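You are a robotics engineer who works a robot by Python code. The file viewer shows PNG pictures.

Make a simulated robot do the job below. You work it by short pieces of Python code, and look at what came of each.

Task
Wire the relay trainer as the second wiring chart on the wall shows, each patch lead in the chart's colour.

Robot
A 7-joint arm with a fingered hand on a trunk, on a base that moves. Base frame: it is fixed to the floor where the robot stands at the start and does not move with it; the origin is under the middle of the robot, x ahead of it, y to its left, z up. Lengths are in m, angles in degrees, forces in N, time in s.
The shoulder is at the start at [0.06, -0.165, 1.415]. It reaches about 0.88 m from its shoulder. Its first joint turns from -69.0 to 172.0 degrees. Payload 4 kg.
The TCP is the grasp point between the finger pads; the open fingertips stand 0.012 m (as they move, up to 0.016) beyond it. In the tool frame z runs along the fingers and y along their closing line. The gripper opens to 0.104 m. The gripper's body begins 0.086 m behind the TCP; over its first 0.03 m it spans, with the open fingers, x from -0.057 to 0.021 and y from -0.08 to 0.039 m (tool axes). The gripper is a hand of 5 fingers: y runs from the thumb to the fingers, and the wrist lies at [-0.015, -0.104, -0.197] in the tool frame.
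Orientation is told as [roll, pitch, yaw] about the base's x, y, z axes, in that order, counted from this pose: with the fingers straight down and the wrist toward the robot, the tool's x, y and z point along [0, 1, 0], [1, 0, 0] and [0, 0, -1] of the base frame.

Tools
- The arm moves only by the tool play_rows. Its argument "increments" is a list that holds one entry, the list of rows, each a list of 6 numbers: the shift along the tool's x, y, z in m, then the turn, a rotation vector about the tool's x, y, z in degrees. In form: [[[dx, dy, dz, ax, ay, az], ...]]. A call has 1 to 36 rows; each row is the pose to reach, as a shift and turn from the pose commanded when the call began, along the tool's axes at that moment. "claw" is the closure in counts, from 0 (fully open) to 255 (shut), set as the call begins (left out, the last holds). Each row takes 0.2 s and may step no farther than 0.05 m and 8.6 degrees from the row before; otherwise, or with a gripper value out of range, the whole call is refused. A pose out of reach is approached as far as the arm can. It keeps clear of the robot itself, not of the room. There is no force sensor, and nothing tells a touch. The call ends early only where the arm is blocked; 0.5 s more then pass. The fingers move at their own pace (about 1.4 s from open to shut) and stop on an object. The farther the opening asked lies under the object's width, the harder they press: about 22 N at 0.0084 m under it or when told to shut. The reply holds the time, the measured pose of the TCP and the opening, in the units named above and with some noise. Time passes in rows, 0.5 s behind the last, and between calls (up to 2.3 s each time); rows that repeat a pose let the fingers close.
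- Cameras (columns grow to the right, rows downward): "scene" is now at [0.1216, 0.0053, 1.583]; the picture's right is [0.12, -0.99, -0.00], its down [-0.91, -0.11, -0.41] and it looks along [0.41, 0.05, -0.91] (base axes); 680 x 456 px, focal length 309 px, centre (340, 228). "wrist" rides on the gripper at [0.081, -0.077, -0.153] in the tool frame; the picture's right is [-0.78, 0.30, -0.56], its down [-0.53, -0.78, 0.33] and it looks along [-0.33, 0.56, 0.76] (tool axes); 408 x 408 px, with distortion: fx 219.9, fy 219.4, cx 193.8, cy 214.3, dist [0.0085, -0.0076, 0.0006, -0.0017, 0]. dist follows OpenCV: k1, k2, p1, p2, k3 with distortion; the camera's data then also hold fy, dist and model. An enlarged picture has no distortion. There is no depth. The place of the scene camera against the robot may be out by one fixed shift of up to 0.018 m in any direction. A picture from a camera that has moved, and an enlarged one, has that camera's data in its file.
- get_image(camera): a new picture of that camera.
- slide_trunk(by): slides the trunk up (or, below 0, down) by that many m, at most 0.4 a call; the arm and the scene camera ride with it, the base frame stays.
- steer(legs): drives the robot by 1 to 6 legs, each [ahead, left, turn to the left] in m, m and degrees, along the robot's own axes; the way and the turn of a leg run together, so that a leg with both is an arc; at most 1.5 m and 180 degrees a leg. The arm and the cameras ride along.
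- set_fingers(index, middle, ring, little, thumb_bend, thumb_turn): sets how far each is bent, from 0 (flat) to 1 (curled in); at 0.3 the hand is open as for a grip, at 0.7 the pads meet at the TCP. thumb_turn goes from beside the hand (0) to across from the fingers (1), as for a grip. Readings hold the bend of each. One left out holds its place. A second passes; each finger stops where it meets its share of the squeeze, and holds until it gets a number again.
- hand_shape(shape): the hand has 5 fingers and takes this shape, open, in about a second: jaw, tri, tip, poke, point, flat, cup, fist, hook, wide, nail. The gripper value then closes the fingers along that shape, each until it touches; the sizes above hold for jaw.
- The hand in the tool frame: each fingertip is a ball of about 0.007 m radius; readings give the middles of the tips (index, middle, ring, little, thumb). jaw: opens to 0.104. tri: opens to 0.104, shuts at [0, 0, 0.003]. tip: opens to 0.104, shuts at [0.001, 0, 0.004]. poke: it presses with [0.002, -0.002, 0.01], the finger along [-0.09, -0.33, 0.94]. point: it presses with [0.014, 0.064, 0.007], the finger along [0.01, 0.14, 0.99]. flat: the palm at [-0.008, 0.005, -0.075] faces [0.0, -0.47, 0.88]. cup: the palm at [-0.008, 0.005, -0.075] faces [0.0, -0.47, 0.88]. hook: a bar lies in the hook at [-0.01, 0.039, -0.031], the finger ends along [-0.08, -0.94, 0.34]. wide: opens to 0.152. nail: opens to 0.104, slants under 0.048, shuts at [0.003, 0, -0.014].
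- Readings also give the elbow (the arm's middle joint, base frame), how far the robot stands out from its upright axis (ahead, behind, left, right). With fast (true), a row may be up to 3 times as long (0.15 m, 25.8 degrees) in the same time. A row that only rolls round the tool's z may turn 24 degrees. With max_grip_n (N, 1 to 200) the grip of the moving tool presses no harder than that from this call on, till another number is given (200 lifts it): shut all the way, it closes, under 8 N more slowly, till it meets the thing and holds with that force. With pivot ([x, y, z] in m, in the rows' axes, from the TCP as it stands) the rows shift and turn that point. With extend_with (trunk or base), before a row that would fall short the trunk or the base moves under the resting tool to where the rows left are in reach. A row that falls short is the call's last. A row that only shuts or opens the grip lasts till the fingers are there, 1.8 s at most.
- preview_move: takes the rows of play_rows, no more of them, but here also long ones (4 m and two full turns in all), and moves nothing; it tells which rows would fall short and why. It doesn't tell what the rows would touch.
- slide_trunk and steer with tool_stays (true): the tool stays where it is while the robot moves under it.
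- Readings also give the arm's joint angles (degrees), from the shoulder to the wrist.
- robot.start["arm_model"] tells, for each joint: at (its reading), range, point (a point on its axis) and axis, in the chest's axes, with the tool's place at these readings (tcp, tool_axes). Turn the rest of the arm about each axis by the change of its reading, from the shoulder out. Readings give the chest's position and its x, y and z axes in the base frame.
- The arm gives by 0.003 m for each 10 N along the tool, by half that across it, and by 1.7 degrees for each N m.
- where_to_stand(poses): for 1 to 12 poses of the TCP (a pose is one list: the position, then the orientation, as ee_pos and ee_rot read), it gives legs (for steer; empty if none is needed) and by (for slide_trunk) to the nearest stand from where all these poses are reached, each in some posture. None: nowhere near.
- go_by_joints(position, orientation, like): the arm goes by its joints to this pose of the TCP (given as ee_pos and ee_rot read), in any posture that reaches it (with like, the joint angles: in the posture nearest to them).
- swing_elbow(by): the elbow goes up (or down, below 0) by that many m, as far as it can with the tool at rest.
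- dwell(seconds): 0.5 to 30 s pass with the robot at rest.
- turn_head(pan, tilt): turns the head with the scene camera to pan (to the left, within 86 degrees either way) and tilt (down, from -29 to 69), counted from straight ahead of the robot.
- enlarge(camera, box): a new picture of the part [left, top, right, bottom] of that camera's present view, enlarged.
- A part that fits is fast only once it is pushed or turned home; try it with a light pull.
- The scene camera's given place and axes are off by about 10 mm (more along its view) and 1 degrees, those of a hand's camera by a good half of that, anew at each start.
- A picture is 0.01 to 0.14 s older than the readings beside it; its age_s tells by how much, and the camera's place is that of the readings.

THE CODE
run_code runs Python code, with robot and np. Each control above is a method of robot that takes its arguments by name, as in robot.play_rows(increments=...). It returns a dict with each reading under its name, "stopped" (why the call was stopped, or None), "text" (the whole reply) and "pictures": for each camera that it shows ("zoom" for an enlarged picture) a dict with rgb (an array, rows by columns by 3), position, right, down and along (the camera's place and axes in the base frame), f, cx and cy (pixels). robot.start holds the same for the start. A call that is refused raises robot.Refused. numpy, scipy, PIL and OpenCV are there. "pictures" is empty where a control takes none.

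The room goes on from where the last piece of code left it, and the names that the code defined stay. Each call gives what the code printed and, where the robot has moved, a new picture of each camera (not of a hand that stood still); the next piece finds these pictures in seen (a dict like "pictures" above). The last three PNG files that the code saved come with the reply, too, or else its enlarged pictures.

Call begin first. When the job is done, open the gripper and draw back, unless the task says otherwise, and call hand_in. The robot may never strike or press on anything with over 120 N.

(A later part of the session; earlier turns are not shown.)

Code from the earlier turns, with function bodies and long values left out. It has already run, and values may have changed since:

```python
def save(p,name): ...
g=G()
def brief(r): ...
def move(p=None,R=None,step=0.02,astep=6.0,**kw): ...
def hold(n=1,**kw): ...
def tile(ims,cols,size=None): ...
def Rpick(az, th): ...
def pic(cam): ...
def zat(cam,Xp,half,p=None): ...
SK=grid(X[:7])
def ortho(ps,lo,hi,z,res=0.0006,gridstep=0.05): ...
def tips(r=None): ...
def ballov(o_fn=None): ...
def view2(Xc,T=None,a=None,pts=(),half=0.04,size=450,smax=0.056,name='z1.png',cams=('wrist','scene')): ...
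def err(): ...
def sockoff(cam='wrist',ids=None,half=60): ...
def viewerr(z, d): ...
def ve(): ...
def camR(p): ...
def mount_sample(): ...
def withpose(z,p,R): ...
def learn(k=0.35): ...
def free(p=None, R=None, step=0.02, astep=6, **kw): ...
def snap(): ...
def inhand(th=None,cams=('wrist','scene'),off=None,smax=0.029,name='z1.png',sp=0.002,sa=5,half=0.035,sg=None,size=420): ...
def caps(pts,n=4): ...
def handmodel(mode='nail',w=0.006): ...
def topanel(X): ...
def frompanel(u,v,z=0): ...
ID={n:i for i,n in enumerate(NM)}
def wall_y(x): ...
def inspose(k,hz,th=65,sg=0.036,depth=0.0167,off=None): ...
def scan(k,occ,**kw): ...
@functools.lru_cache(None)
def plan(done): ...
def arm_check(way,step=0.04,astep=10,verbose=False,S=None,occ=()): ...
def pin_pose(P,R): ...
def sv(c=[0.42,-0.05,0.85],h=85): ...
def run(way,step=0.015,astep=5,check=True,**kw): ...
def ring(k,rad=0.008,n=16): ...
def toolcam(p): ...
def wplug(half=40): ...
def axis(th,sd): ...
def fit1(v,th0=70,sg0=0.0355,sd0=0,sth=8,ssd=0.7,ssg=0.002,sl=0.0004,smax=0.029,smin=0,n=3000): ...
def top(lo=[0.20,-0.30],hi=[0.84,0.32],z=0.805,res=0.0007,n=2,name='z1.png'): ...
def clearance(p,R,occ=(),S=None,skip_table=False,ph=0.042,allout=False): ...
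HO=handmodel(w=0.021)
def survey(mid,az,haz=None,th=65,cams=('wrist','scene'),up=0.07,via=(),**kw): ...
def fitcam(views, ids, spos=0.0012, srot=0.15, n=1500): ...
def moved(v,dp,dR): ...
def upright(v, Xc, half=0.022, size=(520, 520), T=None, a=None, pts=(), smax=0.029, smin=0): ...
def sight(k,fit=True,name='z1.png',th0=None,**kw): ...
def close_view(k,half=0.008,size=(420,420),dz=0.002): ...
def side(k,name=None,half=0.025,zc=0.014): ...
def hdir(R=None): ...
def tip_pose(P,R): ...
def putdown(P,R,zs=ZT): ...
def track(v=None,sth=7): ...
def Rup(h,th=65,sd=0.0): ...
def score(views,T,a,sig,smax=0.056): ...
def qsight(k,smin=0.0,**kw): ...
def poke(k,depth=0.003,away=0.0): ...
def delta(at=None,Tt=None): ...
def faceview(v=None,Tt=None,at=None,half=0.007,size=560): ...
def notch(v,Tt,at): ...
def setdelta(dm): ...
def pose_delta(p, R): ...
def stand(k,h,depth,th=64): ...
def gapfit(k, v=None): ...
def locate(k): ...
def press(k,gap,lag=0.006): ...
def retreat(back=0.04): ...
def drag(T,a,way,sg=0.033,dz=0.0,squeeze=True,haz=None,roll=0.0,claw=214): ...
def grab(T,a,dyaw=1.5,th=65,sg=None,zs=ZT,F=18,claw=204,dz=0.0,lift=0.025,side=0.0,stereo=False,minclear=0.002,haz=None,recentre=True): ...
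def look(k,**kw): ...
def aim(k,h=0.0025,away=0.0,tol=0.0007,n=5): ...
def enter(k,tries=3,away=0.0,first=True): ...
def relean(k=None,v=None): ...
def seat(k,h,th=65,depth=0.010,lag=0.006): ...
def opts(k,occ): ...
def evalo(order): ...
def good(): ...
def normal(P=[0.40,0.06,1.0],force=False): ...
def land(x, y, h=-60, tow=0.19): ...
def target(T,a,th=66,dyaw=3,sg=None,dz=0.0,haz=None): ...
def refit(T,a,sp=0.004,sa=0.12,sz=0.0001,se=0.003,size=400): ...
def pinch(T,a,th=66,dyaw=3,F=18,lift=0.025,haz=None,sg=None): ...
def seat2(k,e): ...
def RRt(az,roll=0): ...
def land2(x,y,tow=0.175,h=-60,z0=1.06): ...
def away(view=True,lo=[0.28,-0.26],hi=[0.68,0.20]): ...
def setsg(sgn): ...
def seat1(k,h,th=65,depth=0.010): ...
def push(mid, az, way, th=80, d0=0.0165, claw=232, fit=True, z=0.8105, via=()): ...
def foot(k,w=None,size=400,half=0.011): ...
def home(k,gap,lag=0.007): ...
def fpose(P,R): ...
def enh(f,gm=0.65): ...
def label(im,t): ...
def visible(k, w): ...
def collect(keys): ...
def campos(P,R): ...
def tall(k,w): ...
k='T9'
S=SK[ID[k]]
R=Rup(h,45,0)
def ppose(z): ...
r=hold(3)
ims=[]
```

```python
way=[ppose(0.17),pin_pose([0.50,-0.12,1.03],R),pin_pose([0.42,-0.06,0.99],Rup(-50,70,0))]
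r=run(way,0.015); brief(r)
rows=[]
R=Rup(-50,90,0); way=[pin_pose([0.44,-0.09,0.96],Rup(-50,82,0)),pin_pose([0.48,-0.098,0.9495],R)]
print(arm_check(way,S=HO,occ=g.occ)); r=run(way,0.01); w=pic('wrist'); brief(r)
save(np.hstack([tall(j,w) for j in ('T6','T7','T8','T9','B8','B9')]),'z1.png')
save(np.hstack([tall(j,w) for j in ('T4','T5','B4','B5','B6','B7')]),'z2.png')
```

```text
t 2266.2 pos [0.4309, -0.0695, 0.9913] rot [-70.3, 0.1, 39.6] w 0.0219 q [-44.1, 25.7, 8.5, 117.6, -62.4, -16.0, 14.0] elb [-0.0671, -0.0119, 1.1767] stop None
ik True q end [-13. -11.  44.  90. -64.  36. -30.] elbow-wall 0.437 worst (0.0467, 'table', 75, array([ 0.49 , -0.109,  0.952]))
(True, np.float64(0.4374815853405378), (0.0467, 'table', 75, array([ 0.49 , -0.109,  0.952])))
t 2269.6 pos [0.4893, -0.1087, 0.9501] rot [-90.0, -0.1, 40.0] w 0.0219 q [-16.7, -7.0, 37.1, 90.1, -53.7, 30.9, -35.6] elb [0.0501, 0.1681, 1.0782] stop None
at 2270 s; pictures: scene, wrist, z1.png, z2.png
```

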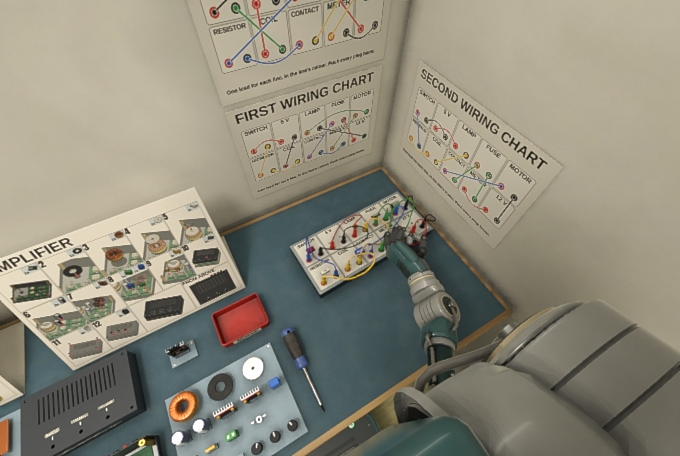

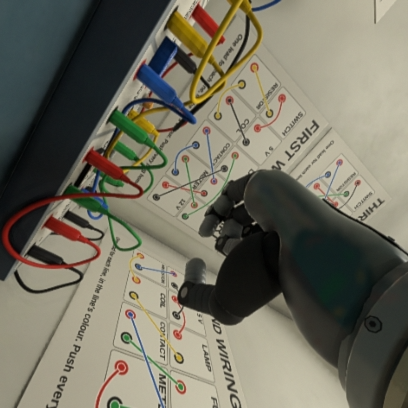

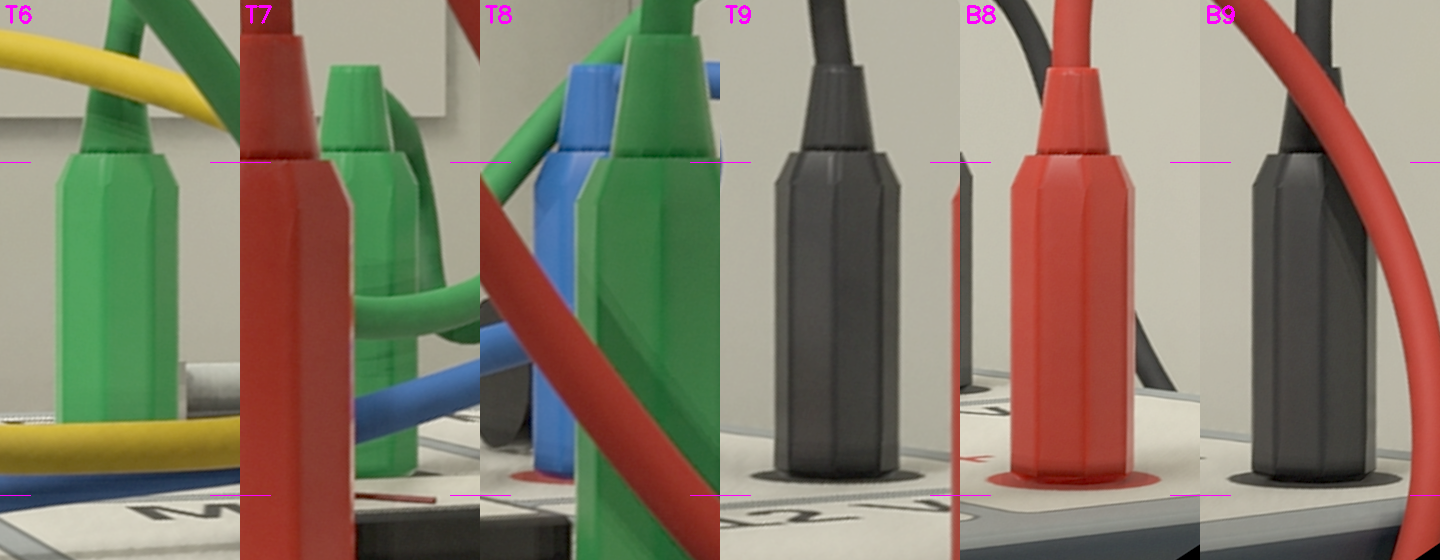

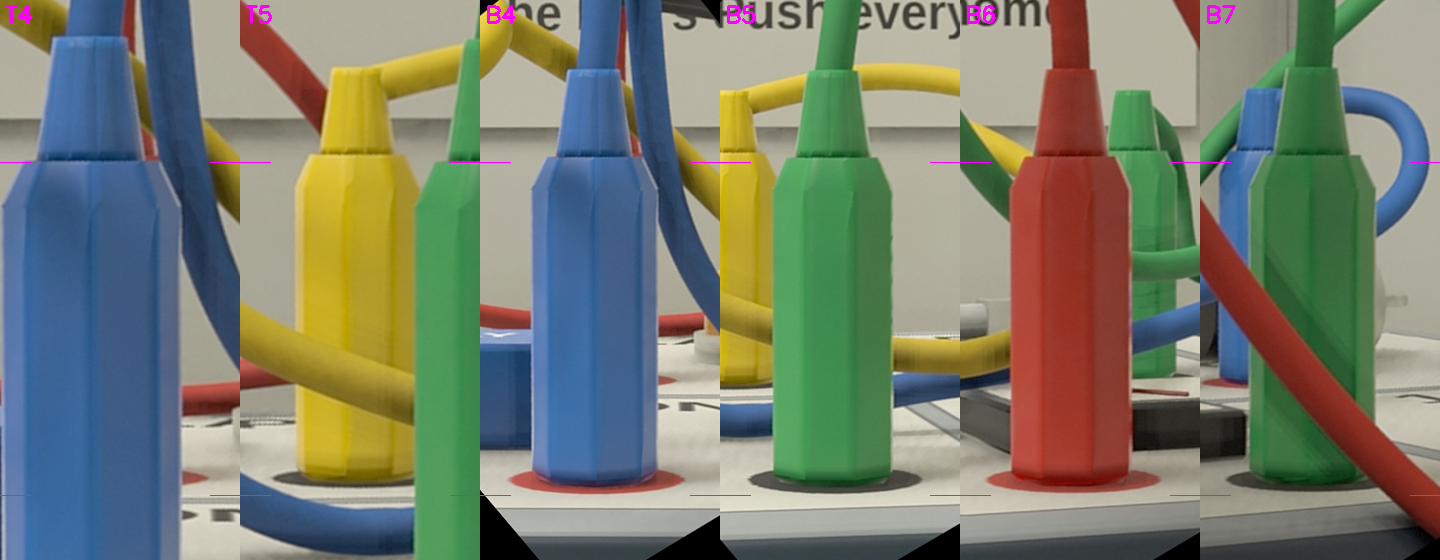

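```python
c=[]
R=Rup(-40,90,0)
for y in np.arange(0.0,0.12,0.003):
    P=np.array([0.465,y,0.9495]); cp=campos(P,R); m=[]
    for k_ in ('T0','T1','T2','T3','T4'):
        s=SK[ID[k_]][:2]; d=s-cp[:2]; L=np.linalg.norm(d); d/=L; mm=1
        for j in g.occ:
            if j==k_: continue
            q=SK[ID[j]][:2]-cp[:2]; t=q@d
            if 0<t<L: mm=min(mm,(abs(q[0]*d[1]-q[1]*d[0])-0.0055)*L/t)
        m.append(mm)
    c.append((round(min(m)*1000,1),round(y,3)))
c.sort(reverse=True); print(c[:4]); y=c[0][1]
way=[pin_pose([0.45,-0.06,0.96],Rup(-45,90,0)),pin_pose([0.45,y,0.96],R),pin_pose([0.465,y,0.9495],R)]
print(arm_check(way,S=HO,occ=g.occ)); r=run(way,0.012); w=pic('wrist'); brief(r)
save(np.hstack([tall(j,w) for j in ('T0','T1','T2','T3','T4')]),'z1.png')
save(np.hstack([tall(j,w) for j in ('B0','B1','B2','B3','B4')]),'z2.png')
```

```text
[(np.float64(-0.7), np.float64(0.03)), (np.float64(-0.8), np.float64(0.027)), (np.float64(-1.9), np.float64(0.033)), (np.float64(-2.0), np.float64(0.024))]
ik True q end [-25. -16.  28.  98. -57.  35. -39.] elbow-wall 0.462 worst (0.0467, 'table', 75, array([0.476, 0.021, 0.952]))
(True, np.float64(0.4618732930113719), (0.0467, 'table', 75, array([0.476, 0.021, 0.952])))
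t 2274.0 pos [0.4764, 0.0214, 0.9539] rot [-89.8, -0.2, 50.0] w 0.0219 q [-29.8, -3.5, 14.7, 98.1, -28.1, 25.1, -59.6] elb [-0.0238, 0.155, 1.1058] stop None
at 2274 s; pictures: scene, wrist, z1.png, z2.png
```

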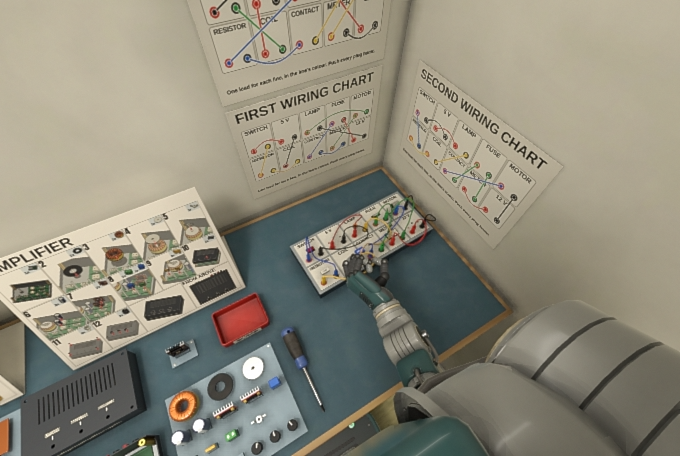

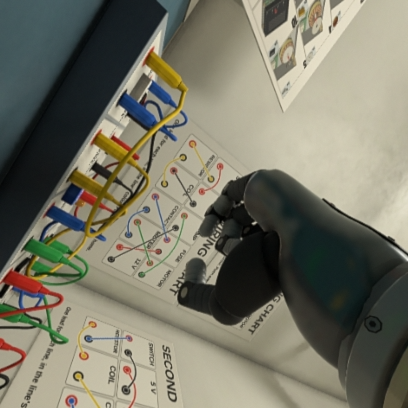

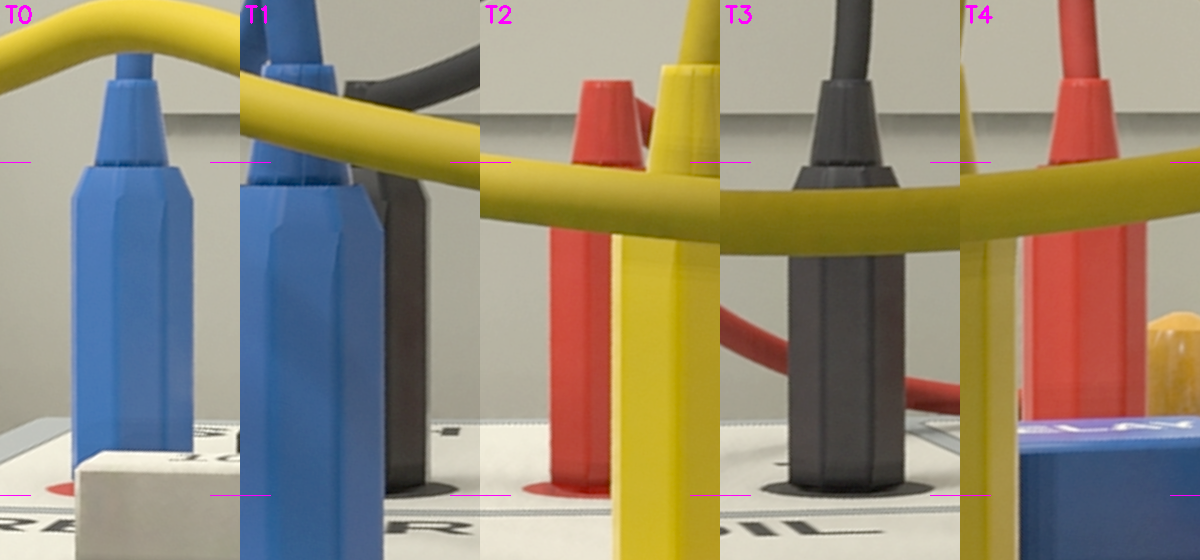

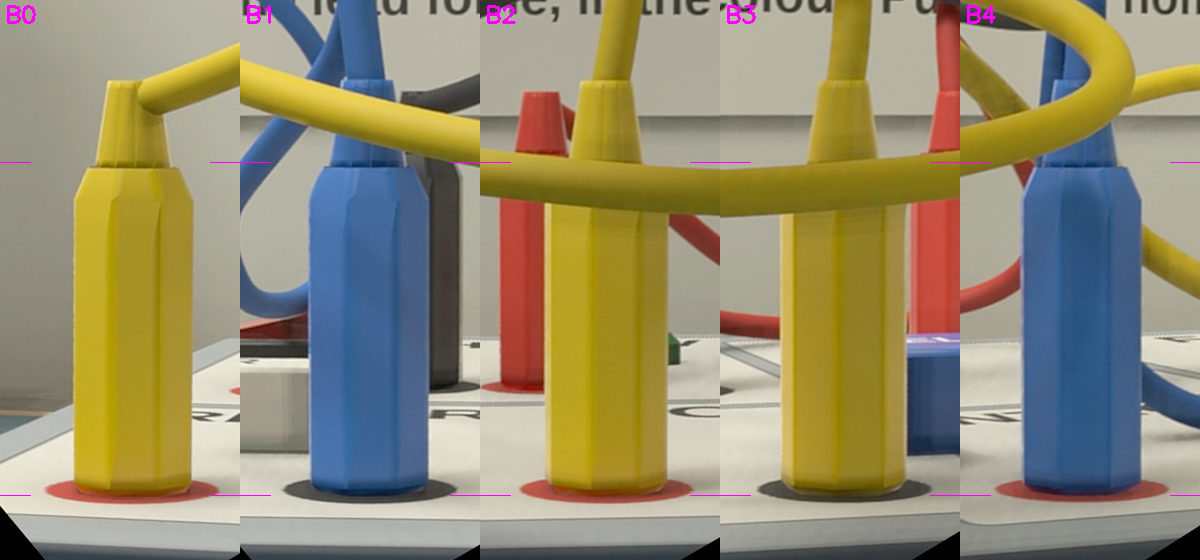

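```python
r=run([pin_pose([0.42,0.03,1.0],Rup(-50,75,0))],0.015)
normal(force=True)
r=run([pin_pose([0.33,-0.08,1.03],Rpick(90,78))],0.02); brief(r)
r=hold(8,claw=0,max_grip_n=200); print(r['grip_width'])
im=top([0.44,-0.29],[0.72,0.20],z=0.8343,res=0.00036,name='z1.png')
z=robot.enlarge(camera='scene',box=[395,55,570,255])['pictures']['zoom']; save(z,'z2.png')
lo,hi=[0.18,-0.30],[0.86,0.80]
now=ortho([pic('scene')],lo,hi,0.805,0.0014); st=ortho([robot.start['pictures']['scene']],lo,hi,0.805,0.0014)
save(np.vstack([st,now]),'z3.png')
```

```text
t 2282.4 pos [0.4002, 0.059, 0.9852] rot [4.7, 0.2, 0.0] w 0.0219 q [-34.3, 30.6, 9.4, 132.8, 25.3, -60.5, 16.7] elb [-0.018, -0.0365, 1.1578] stop None
t 2285.0 pos [0.3304, -0.081, 1.0135] rot [12.3, -0.1, 0.1] w 0.0219 q [-53.2, 32.4, 42.7, 122.5, 72.0, -53.9, -14.6] elb [-0.0849, -0.0575, 1.2294] stop None
0.1025
at 2288 s; pictures: scene, wrist, z1.png, z2.png, z3.png
```

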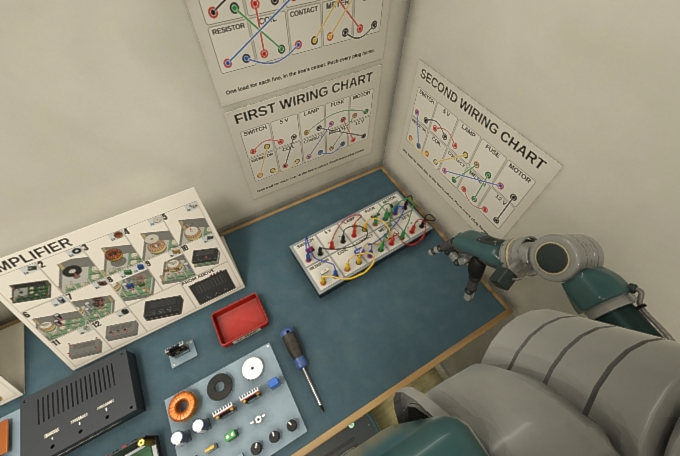

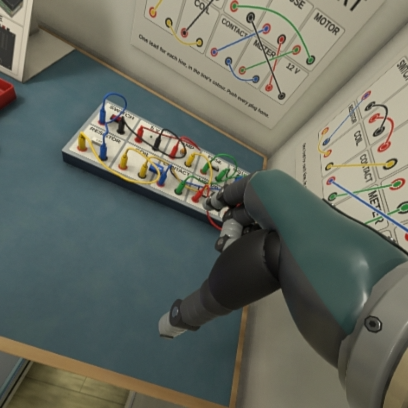

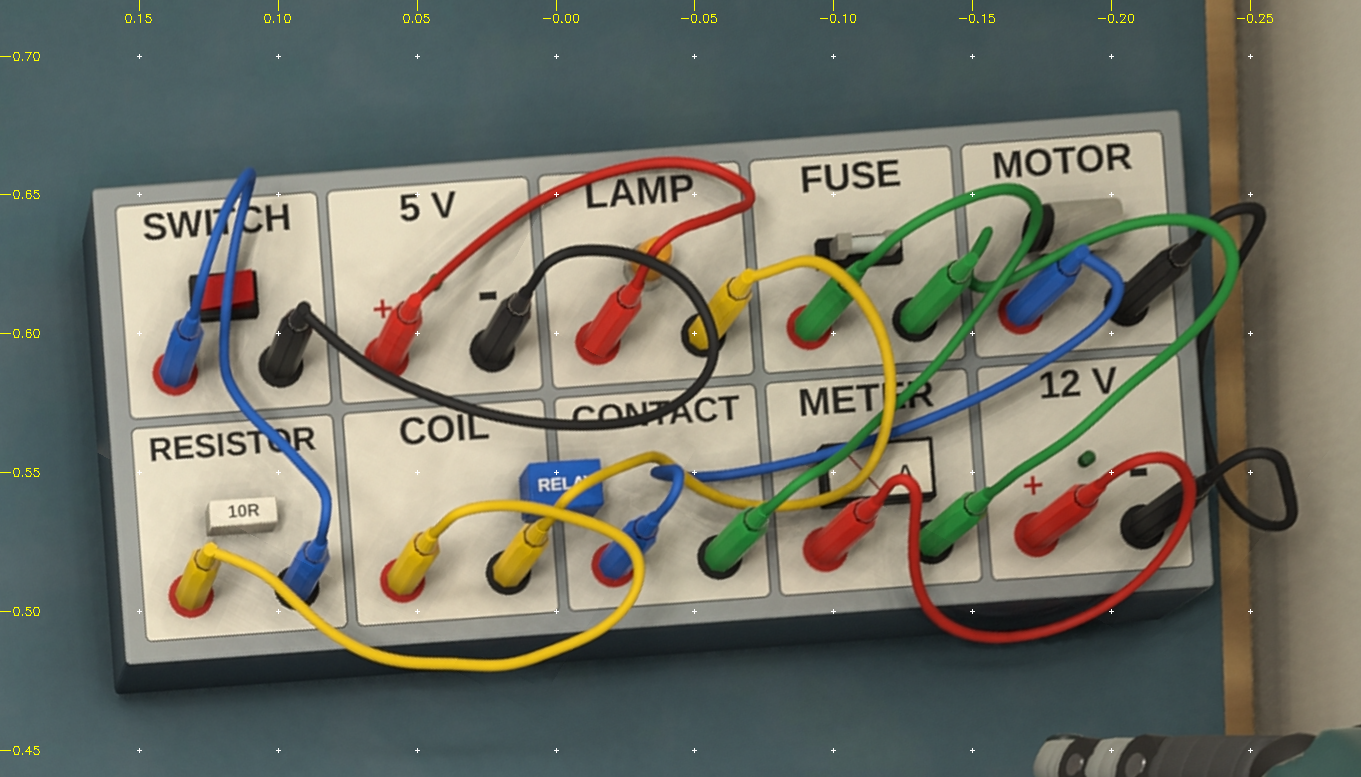

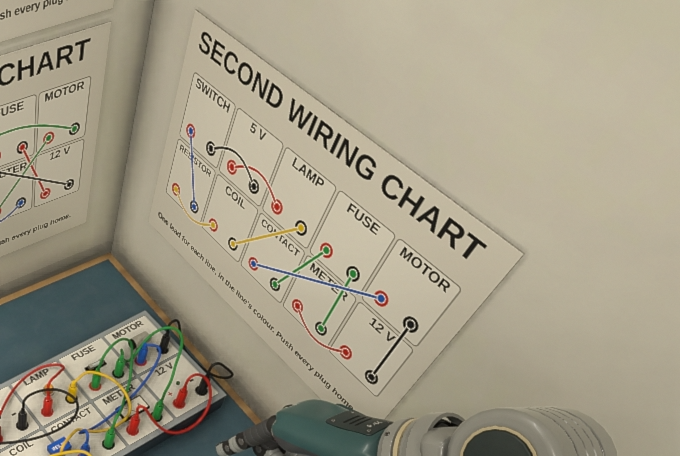

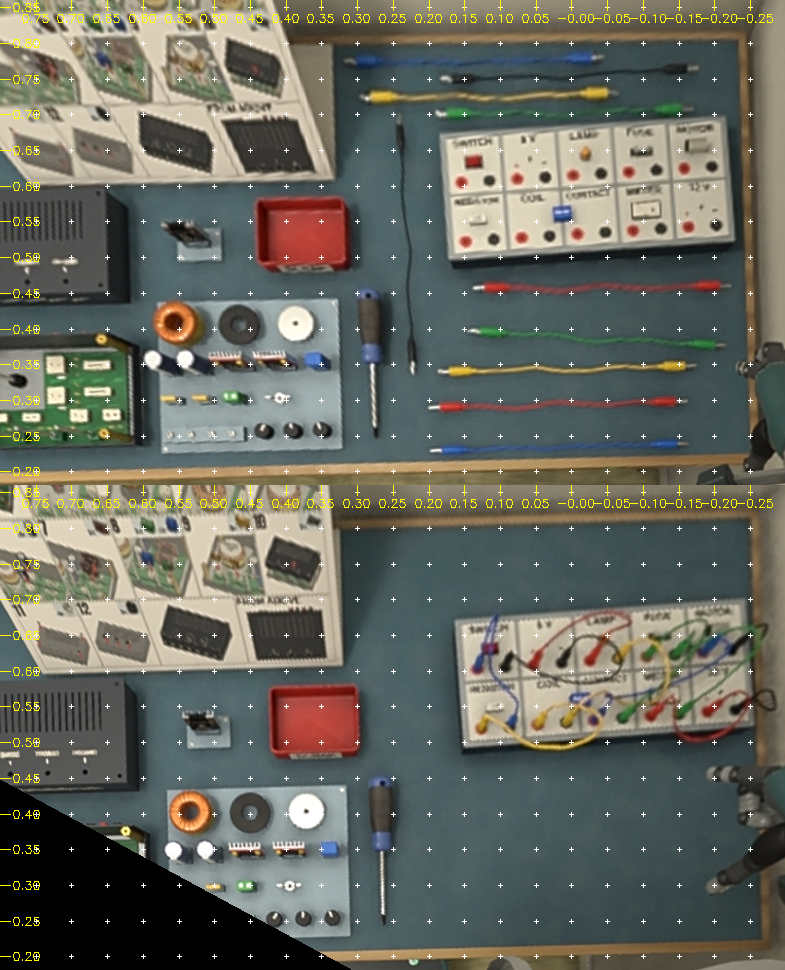

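Request:
hand_in()

```text
Handed in.
```

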